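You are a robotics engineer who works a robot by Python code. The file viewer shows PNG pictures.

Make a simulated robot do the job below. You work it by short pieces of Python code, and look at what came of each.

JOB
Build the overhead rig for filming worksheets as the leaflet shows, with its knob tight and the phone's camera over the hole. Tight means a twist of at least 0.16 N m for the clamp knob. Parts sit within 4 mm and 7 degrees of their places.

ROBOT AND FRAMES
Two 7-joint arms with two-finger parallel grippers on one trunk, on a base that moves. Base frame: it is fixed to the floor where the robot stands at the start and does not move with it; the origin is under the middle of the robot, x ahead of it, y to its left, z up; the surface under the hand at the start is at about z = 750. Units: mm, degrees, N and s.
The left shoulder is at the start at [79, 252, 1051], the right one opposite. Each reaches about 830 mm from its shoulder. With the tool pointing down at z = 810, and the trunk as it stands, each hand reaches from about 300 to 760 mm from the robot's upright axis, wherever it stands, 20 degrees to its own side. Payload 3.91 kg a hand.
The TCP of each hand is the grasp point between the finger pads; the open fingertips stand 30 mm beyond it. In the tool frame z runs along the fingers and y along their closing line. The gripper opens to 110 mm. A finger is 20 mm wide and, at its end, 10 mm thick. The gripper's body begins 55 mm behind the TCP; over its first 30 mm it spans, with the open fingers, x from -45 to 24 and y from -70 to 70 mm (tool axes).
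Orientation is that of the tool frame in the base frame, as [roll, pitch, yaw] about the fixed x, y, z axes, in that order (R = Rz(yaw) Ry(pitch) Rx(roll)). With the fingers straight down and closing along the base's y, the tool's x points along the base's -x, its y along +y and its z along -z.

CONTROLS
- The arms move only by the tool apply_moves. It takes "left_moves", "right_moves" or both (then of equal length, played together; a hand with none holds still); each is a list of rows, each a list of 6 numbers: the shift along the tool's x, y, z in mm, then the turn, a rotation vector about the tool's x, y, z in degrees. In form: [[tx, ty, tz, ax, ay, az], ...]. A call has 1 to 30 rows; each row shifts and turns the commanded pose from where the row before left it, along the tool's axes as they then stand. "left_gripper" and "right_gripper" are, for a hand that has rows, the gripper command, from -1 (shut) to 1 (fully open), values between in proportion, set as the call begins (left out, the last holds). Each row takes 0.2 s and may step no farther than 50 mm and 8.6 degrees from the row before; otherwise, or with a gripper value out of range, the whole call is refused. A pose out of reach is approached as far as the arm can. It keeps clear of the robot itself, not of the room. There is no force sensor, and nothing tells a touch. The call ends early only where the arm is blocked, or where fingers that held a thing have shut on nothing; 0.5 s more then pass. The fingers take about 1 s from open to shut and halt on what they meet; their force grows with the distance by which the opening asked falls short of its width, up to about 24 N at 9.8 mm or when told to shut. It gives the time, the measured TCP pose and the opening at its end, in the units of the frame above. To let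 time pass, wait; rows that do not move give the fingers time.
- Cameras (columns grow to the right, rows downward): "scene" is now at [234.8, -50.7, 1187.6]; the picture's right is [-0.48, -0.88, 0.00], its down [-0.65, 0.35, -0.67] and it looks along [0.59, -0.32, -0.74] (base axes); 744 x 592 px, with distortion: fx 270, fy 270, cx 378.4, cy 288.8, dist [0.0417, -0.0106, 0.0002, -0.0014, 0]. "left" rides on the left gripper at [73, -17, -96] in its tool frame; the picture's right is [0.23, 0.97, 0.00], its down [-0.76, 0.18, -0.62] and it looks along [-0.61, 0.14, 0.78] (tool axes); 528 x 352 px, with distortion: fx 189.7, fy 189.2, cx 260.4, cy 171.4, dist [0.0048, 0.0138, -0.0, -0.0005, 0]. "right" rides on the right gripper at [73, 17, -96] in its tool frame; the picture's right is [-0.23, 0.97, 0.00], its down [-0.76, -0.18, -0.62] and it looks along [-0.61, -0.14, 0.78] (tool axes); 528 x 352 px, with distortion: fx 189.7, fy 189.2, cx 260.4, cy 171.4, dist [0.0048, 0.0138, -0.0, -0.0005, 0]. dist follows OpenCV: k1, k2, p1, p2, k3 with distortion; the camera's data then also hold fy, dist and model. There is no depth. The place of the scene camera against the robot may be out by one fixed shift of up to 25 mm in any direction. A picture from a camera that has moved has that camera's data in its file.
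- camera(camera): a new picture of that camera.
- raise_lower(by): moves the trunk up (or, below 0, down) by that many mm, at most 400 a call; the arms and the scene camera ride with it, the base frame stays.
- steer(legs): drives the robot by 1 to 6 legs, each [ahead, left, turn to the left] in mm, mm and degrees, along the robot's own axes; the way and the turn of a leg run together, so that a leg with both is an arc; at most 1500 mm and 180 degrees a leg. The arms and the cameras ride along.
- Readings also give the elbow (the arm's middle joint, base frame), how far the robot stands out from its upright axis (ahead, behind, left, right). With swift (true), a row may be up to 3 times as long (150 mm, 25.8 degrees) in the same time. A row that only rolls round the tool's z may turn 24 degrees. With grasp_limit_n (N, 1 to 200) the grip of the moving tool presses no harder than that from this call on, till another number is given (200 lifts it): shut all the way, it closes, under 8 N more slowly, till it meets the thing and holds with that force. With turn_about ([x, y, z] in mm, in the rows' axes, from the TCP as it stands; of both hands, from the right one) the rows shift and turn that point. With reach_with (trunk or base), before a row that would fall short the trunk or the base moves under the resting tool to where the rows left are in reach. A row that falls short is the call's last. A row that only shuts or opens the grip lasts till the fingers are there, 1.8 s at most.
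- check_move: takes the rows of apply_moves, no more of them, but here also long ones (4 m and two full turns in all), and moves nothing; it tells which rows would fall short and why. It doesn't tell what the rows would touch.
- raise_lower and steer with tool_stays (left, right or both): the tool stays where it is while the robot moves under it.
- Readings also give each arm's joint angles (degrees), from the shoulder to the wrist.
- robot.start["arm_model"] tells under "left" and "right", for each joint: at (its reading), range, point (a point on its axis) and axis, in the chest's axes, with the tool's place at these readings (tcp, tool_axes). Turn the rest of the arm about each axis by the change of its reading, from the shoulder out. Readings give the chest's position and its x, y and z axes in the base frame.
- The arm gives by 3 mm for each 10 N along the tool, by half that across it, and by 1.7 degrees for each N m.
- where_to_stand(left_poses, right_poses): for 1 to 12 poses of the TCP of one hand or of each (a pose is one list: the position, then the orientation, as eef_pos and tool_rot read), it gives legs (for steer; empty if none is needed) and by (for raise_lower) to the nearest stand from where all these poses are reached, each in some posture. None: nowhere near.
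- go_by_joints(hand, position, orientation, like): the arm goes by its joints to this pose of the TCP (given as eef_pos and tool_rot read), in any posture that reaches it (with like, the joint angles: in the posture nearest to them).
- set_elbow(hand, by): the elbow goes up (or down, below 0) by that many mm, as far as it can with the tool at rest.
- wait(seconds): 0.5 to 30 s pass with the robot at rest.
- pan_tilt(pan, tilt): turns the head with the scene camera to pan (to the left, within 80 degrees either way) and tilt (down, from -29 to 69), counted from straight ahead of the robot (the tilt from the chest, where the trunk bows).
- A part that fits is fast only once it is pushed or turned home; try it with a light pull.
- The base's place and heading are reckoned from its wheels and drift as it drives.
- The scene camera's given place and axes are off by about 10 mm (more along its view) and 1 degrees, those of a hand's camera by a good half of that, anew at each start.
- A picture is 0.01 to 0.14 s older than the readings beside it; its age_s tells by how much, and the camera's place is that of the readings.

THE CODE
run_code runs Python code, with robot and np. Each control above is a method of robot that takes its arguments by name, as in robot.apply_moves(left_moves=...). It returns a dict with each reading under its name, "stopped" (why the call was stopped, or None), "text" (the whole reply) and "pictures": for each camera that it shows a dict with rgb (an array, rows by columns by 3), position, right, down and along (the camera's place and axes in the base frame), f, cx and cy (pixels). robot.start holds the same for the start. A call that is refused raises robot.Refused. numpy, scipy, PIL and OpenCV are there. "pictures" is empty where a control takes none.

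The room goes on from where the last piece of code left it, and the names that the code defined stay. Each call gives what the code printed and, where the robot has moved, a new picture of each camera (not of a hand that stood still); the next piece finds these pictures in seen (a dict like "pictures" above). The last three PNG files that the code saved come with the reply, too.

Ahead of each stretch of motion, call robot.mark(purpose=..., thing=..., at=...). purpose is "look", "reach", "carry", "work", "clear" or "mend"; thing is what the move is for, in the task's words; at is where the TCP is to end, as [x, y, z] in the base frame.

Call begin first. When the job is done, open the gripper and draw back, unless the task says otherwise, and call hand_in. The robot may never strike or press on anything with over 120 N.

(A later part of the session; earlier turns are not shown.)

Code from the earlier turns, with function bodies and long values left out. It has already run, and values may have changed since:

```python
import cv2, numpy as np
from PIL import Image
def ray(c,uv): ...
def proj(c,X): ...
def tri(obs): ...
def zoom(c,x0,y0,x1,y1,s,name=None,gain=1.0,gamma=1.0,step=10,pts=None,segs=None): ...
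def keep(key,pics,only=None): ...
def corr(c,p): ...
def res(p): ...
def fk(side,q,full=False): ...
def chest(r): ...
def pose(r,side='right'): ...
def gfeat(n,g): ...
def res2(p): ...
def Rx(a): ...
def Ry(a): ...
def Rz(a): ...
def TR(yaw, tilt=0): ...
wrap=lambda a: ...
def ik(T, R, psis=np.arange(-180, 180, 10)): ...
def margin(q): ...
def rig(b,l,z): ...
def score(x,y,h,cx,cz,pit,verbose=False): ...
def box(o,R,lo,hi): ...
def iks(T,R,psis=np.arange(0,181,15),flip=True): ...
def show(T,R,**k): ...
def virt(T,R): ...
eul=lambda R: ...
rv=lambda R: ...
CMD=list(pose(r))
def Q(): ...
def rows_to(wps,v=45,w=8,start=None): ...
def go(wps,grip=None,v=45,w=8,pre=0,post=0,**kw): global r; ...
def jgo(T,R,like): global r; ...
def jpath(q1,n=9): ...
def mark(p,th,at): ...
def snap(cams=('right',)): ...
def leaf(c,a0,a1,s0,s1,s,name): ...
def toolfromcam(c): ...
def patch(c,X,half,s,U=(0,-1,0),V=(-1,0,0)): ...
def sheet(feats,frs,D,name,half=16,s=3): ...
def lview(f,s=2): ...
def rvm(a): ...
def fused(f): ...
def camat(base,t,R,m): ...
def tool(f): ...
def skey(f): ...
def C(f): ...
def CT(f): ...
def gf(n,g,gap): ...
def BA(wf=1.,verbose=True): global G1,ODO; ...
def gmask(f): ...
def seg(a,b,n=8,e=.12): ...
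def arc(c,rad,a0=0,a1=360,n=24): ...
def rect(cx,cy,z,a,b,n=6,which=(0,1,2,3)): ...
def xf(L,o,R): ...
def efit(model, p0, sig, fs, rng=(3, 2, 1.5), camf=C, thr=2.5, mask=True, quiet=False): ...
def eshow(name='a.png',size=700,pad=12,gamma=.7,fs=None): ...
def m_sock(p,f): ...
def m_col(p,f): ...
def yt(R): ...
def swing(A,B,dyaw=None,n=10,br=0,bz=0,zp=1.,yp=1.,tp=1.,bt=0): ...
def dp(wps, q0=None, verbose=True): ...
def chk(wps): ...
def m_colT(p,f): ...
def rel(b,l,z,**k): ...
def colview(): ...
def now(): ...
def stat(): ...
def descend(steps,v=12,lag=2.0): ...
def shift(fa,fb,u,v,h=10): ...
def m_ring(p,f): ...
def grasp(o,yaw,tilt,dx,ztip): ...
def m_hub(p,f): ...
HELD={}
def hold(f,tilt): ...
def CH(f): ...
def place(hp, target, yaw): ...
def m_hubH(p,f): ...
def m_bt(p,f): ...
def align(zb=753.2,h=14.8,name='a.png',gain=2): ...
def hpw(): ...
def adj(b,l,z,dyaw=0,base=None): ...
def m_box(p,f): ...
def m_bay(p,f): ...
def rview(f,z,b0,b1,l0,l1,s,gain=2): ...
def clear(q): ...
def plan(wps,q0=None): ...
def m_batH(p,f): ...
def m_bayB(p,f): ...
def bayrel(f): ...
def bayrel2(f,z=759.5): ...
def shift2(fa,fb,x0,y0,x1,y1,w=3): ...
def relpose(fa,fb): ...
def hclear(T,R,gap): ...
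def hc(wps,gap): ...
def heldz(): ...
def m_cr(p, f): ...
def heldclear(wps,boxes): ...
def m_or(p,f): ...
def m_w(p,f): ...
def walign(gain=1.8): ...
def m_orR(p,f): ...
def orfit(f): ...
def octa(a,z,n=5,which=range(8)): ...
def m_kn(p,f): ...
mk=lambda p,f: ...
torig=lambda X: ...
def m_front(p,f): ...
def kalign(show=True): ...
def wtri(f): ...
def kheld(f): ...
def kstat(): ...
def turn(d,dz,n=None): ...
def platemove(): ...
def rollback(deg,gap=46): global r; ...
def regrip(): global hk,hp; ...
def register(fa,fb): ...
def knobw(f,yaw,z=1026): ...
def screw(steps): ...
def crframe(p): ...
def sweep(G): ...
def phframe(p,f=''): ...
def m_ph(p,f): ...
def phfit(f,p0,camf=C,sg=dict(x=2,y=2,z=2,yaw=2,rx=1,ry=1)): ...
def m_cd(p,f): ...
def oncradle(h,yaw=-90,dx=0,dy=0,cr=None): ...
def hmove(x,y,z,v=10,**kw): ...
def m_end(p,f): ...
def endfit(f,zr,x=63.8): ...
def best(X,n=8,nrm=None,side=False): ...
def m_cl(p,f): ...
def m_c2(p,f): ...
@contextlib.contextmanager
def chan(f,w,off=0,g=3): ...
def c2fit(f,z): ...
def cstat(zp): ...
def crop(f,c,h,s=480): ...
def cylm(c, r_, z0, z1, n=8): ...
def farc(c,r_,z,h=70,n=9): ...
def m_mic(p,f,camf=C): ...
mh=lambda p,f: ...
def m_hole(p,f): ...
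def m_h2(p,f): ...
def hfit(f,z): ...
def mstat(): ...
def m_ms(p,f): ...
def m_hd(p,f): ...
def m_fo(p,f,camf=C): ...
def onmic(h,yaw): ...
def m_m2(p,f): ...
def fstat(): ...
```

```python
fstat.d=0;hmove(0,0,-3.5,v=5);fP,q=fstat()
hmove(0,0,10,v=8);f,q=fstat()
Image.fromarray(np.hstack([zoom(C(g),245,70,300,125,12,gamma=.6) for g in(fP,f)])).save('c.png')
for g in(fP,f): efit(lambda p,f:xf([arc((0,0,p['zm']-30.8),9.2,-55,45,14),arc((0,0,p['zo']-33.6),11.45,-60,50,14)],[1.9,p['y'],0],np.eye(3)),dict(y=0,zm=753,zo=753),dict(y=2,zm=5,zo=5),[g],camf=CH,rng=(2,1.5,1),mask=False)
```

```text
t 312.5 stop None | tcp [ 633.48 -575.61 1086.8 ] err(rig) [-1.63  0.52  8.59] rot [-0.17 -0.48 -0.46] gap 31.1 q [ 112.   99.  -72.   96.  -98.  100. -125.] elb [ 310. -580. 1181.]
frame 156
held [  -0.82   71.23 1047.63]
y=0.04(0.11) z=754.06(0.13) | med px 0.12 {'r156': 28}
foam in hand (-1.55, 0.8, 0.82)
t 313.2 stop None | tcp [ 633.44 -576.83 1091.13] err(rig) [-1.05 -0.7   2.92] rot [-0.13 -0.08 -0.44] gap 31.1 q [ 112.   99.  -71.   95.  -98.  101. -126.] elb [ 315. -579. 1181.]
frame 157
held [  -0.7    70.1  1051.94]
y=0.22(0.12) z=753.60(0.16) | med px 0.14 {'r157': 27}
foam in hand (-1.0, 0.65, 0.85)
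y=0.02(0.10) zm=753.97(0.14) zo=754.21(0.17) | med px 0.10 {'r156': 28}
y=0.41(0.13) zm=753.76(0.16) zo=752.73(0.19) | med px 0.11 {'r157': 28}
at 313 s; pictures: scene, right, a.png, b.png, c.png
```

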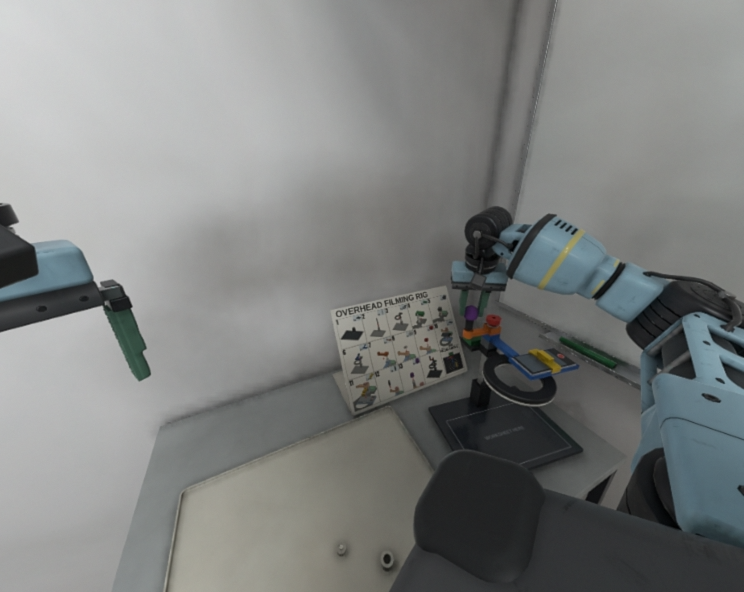

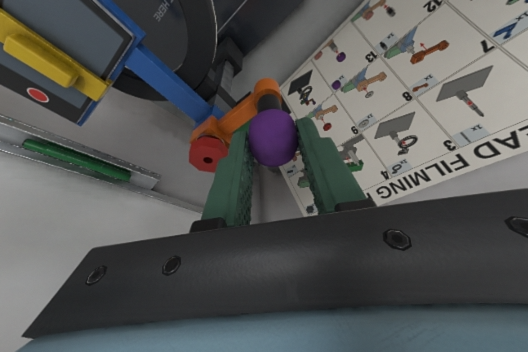

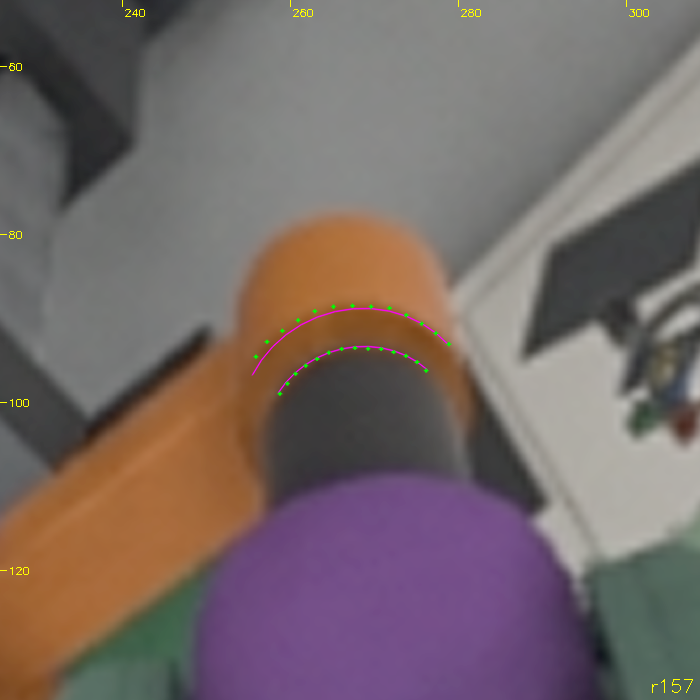

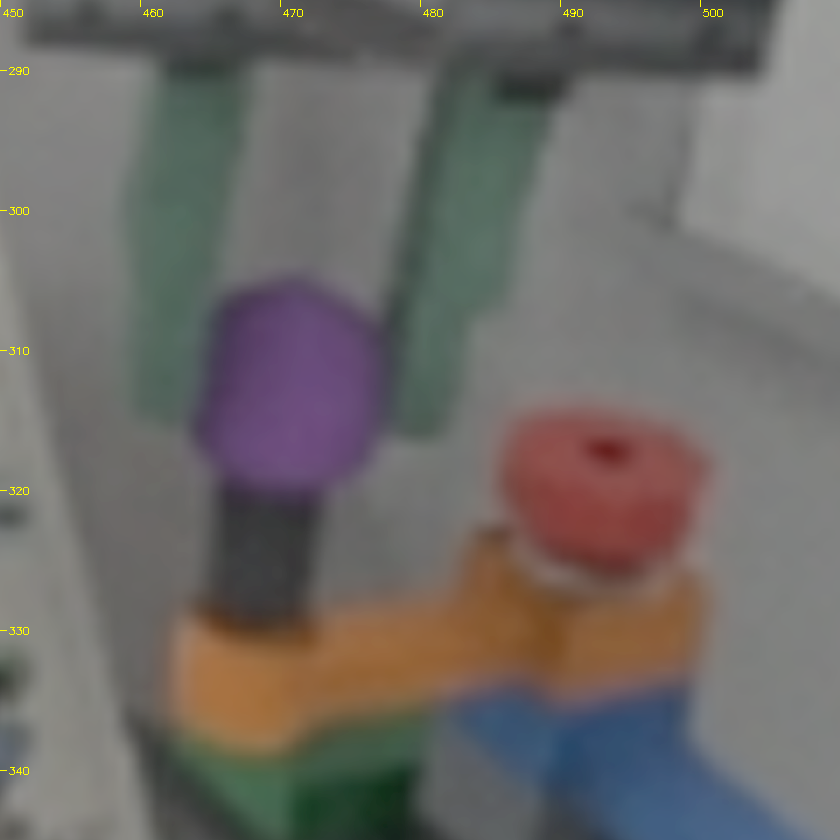

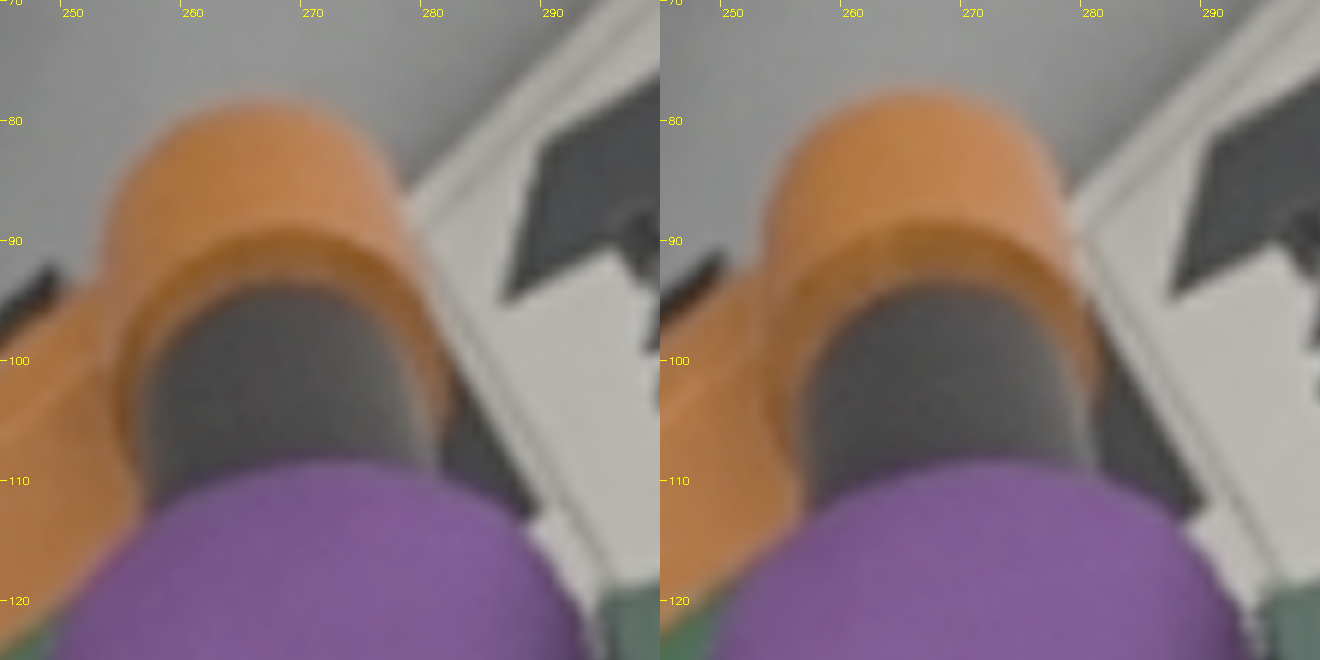

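```python
hmove(0,0,-4.5,v=5);fstat.d=1;f,q=fstat()
end=(rig(-150,190,1085),TR(125,-10));mark('clear','foam cover',end[0])
go([],grip=56,pre=1);k=snap();kR=k
up=(CMD[0]+[0,0,32],CMD[1],20);W=[up]+swing(up,end,None,5,zp=2.5);hc(W,56)
if plan(W):
    go(W,grip=70);k=snap(('right','scene'))
    zoom(C(f's{k}'),415,290,605,480,6,'a.png',gamma=.7);zoom(C(f'r{k}'),0,0,400,230,3.5,'b.png',gamma=.8,step=50);zoom(C(f'r{kR}'),170,40,340,190,6,'c.png',gamma=.7)
```

```text
t 313.7 stop None | tcp [ 633.65 -575.6  1088.78] err(rig) [-1.36  0.55  5.07] rot [-0.15 -0.11 -0.41] gap 31.1 q [ 112.   99.  -71.   96.  -98.  101. -125.] elb [ 315. -579. 1181.]
frame 158
held [  -0.91   71.32 1049.59]
y=0.43(0.13) z=754.14(0.18) | med px 0.19 {'r158': 28}
foam in hand (-1.45, 0.75, 0.82)
t 314.2 stop None | tcp [ 633.18 -576.97 1088.12] err(rig) [-1.34 -0.9   4.41] rot [-0.2  -0.09  0.07] gap 55.9 q [ 111.   99.  -71.   96.  -98.  100. -126.] elb [ 314. -578. 1180.]
frame 159
hand clear [28, 29, 57, 93, 131, 134]
margin [11, 13, 15, 18, 19, 12] 
psi [55, 60, 65, 70, 75, 80] maxstep 15 
clear [162, 175, 188, 203, 218, 233] 
end q [ 69. 113. -36. 132. -80.  89. -84.]
7 every row is in reach
t 316.2 stop None | tcp [ 537.46 -413.37 1087.05] err(rig) [-0.96  1.89  2.05] rot [ 0.11 -0.32 -0.17] gap 70.0 q [113. 102. -68. 132. -86. 107. -81.] elb [ 293. -584. 1184.]
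frame 160
at 316 s; pictures: scene, right, a.png, b.png, c.png
```

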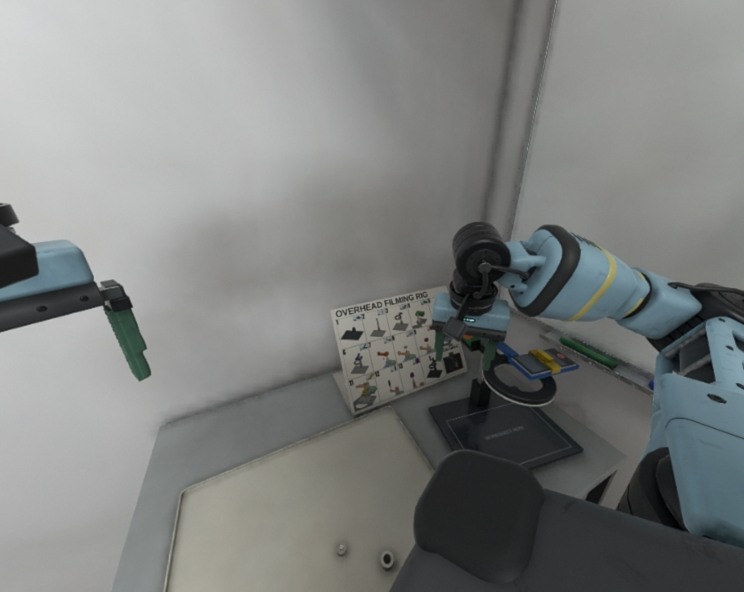

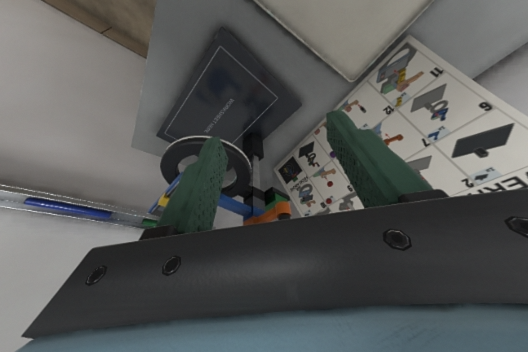

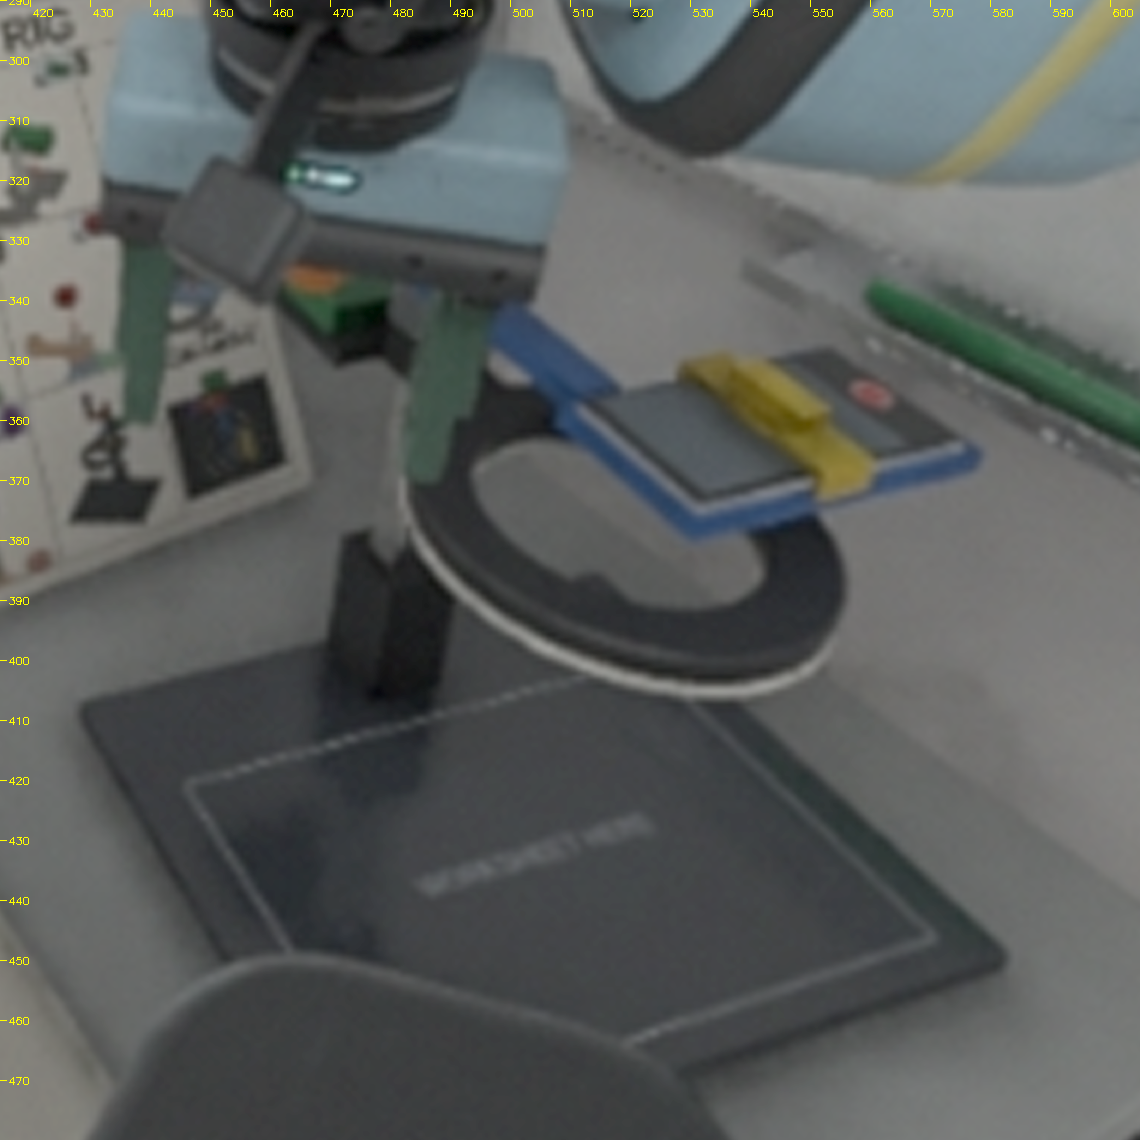

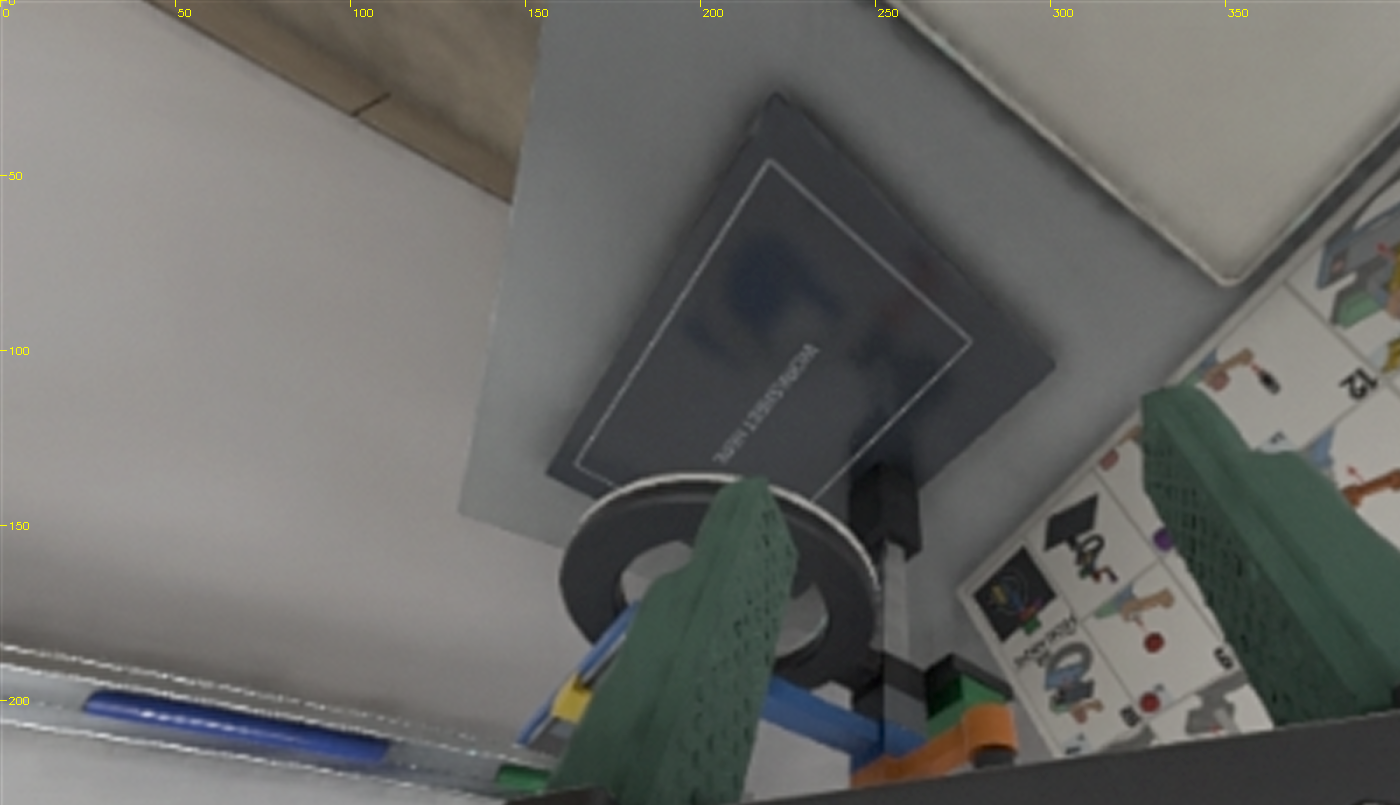

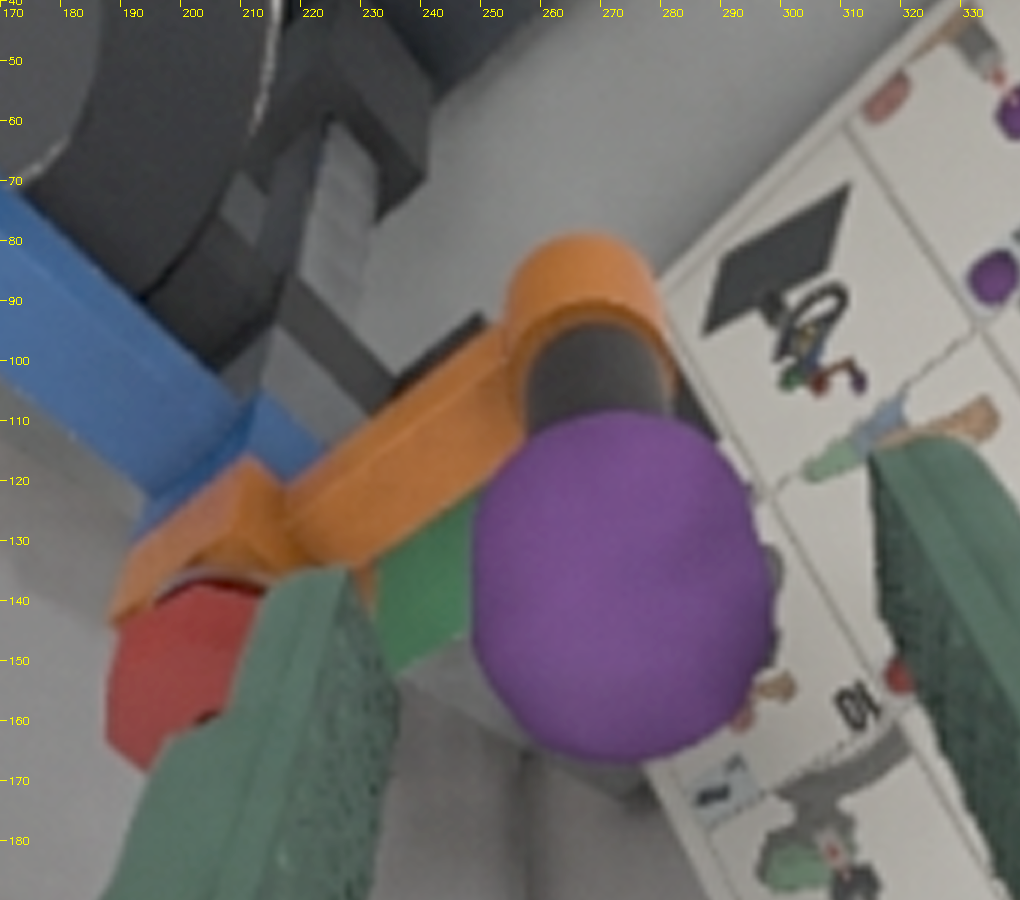

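```python
end=(np.array([590,-270,1040.]),TR(125,-10));W=swing(tuple(CMD),end,None,3)
if plan(W):
    mark('clear','overhead rig',end[0]);go(W,grip=110);k=snap(('right','scene'))
    zoom(C(f's{k}'),415,290,605,480,6,'a.png',gamma=.7);zoom(C(f's{k}'),450,298,520,368,14,'b.png',gamma=.6)
    print('base plate',shift2('s113',f's{k}',424,400,442,418),'leaflet',shift2('s113',f's{k}',335,300,400,350))
```

```text
margin [7, 12, 13] 
psi [65, 75, 85] maxstep 28 
clear [142, 141, 151] 
end q [ 134.   74. -103.  131.  -89.   98.  -55.]
3 every row is in reach
t 317.9 stop None | tcp [ 591.63 -271.23 1043.25] err(rig) [ 1.95 -0.59  3.25] rot [ 0.04 -0.31 -0.3 ] gap 110.3 q [109.  74. -75. 130. -92. 105. -55.] elb [ 447. -519. 1172.]
frame 161
base plate (-0.2, 0.25, 0.99) leaflet (-0.15, 0.45, 0.21)
at 318 s; pictures: scene, right, a.png, b.png
```

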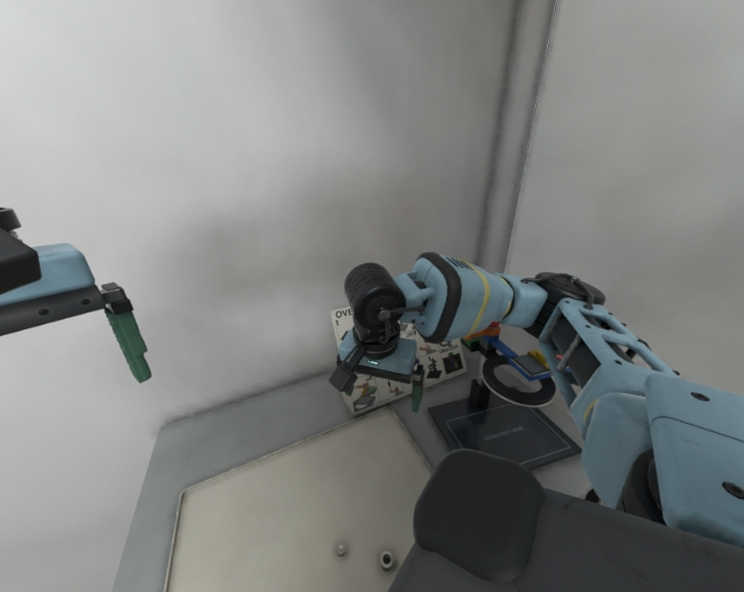

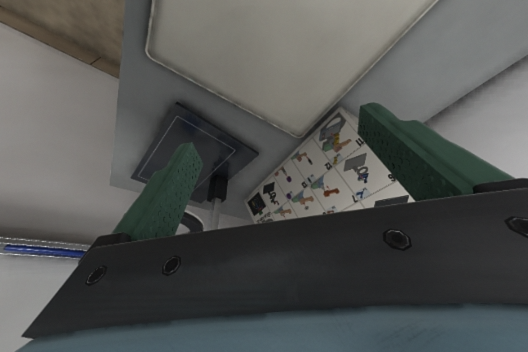

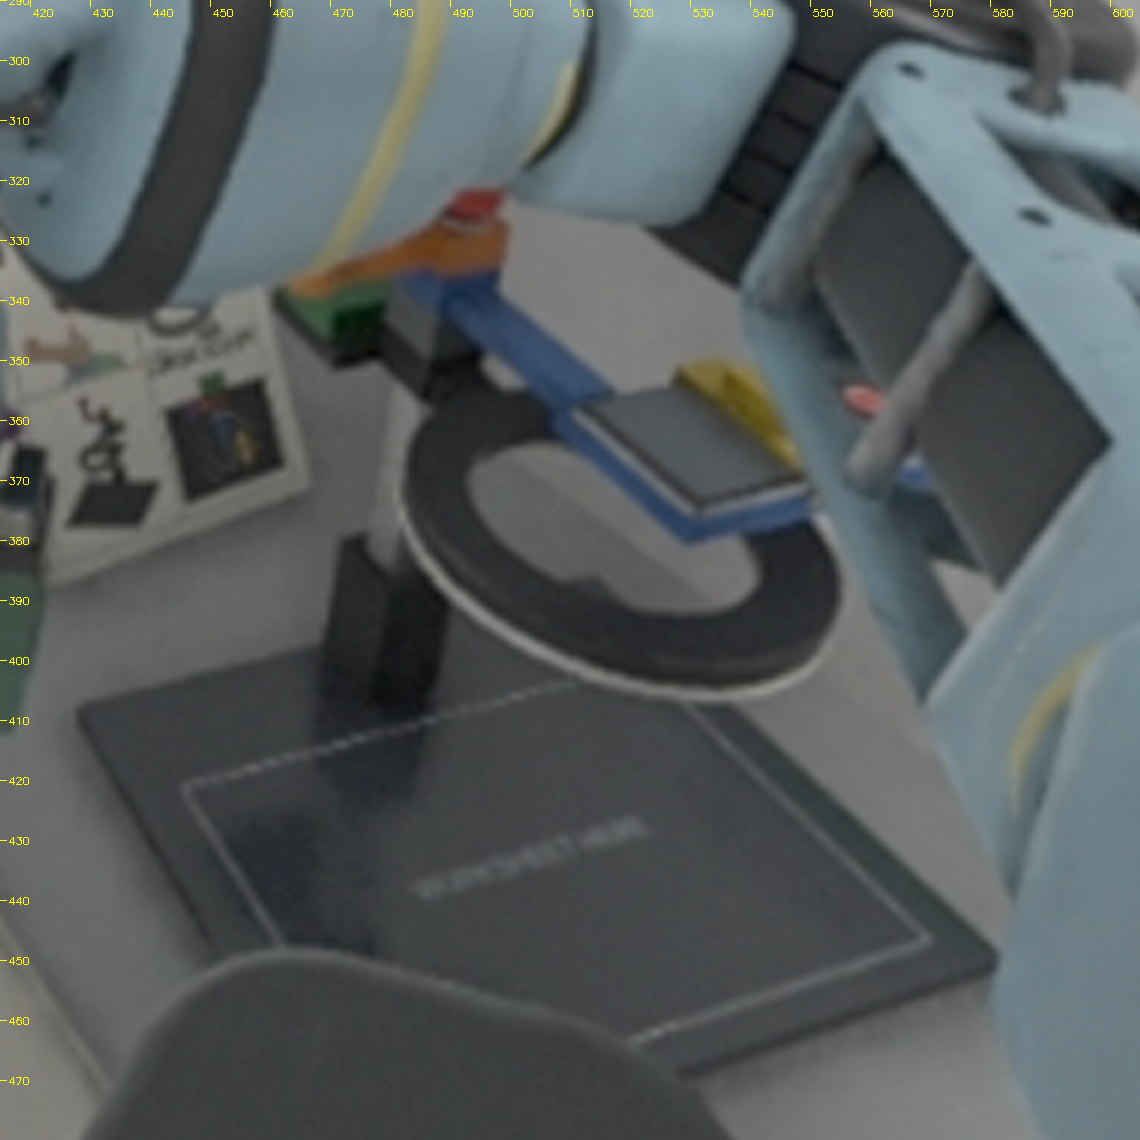

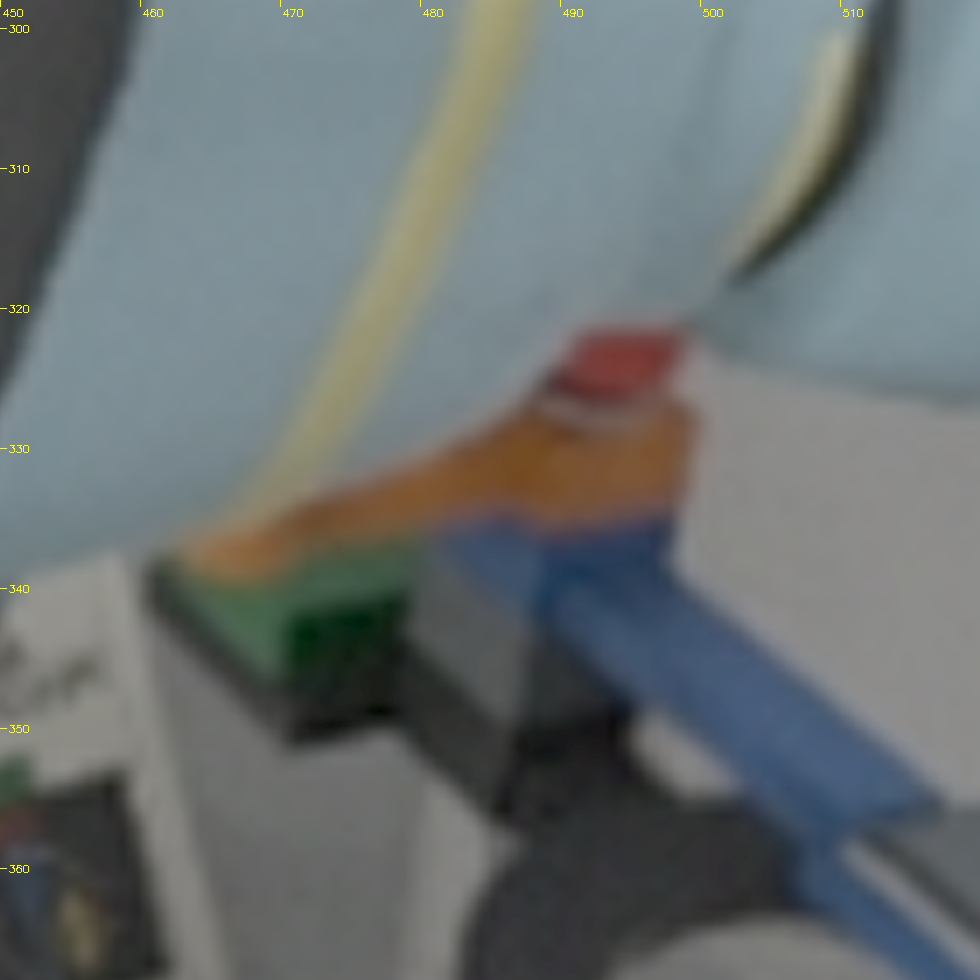

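Request:
hand_in()

```text
Handed in.
```

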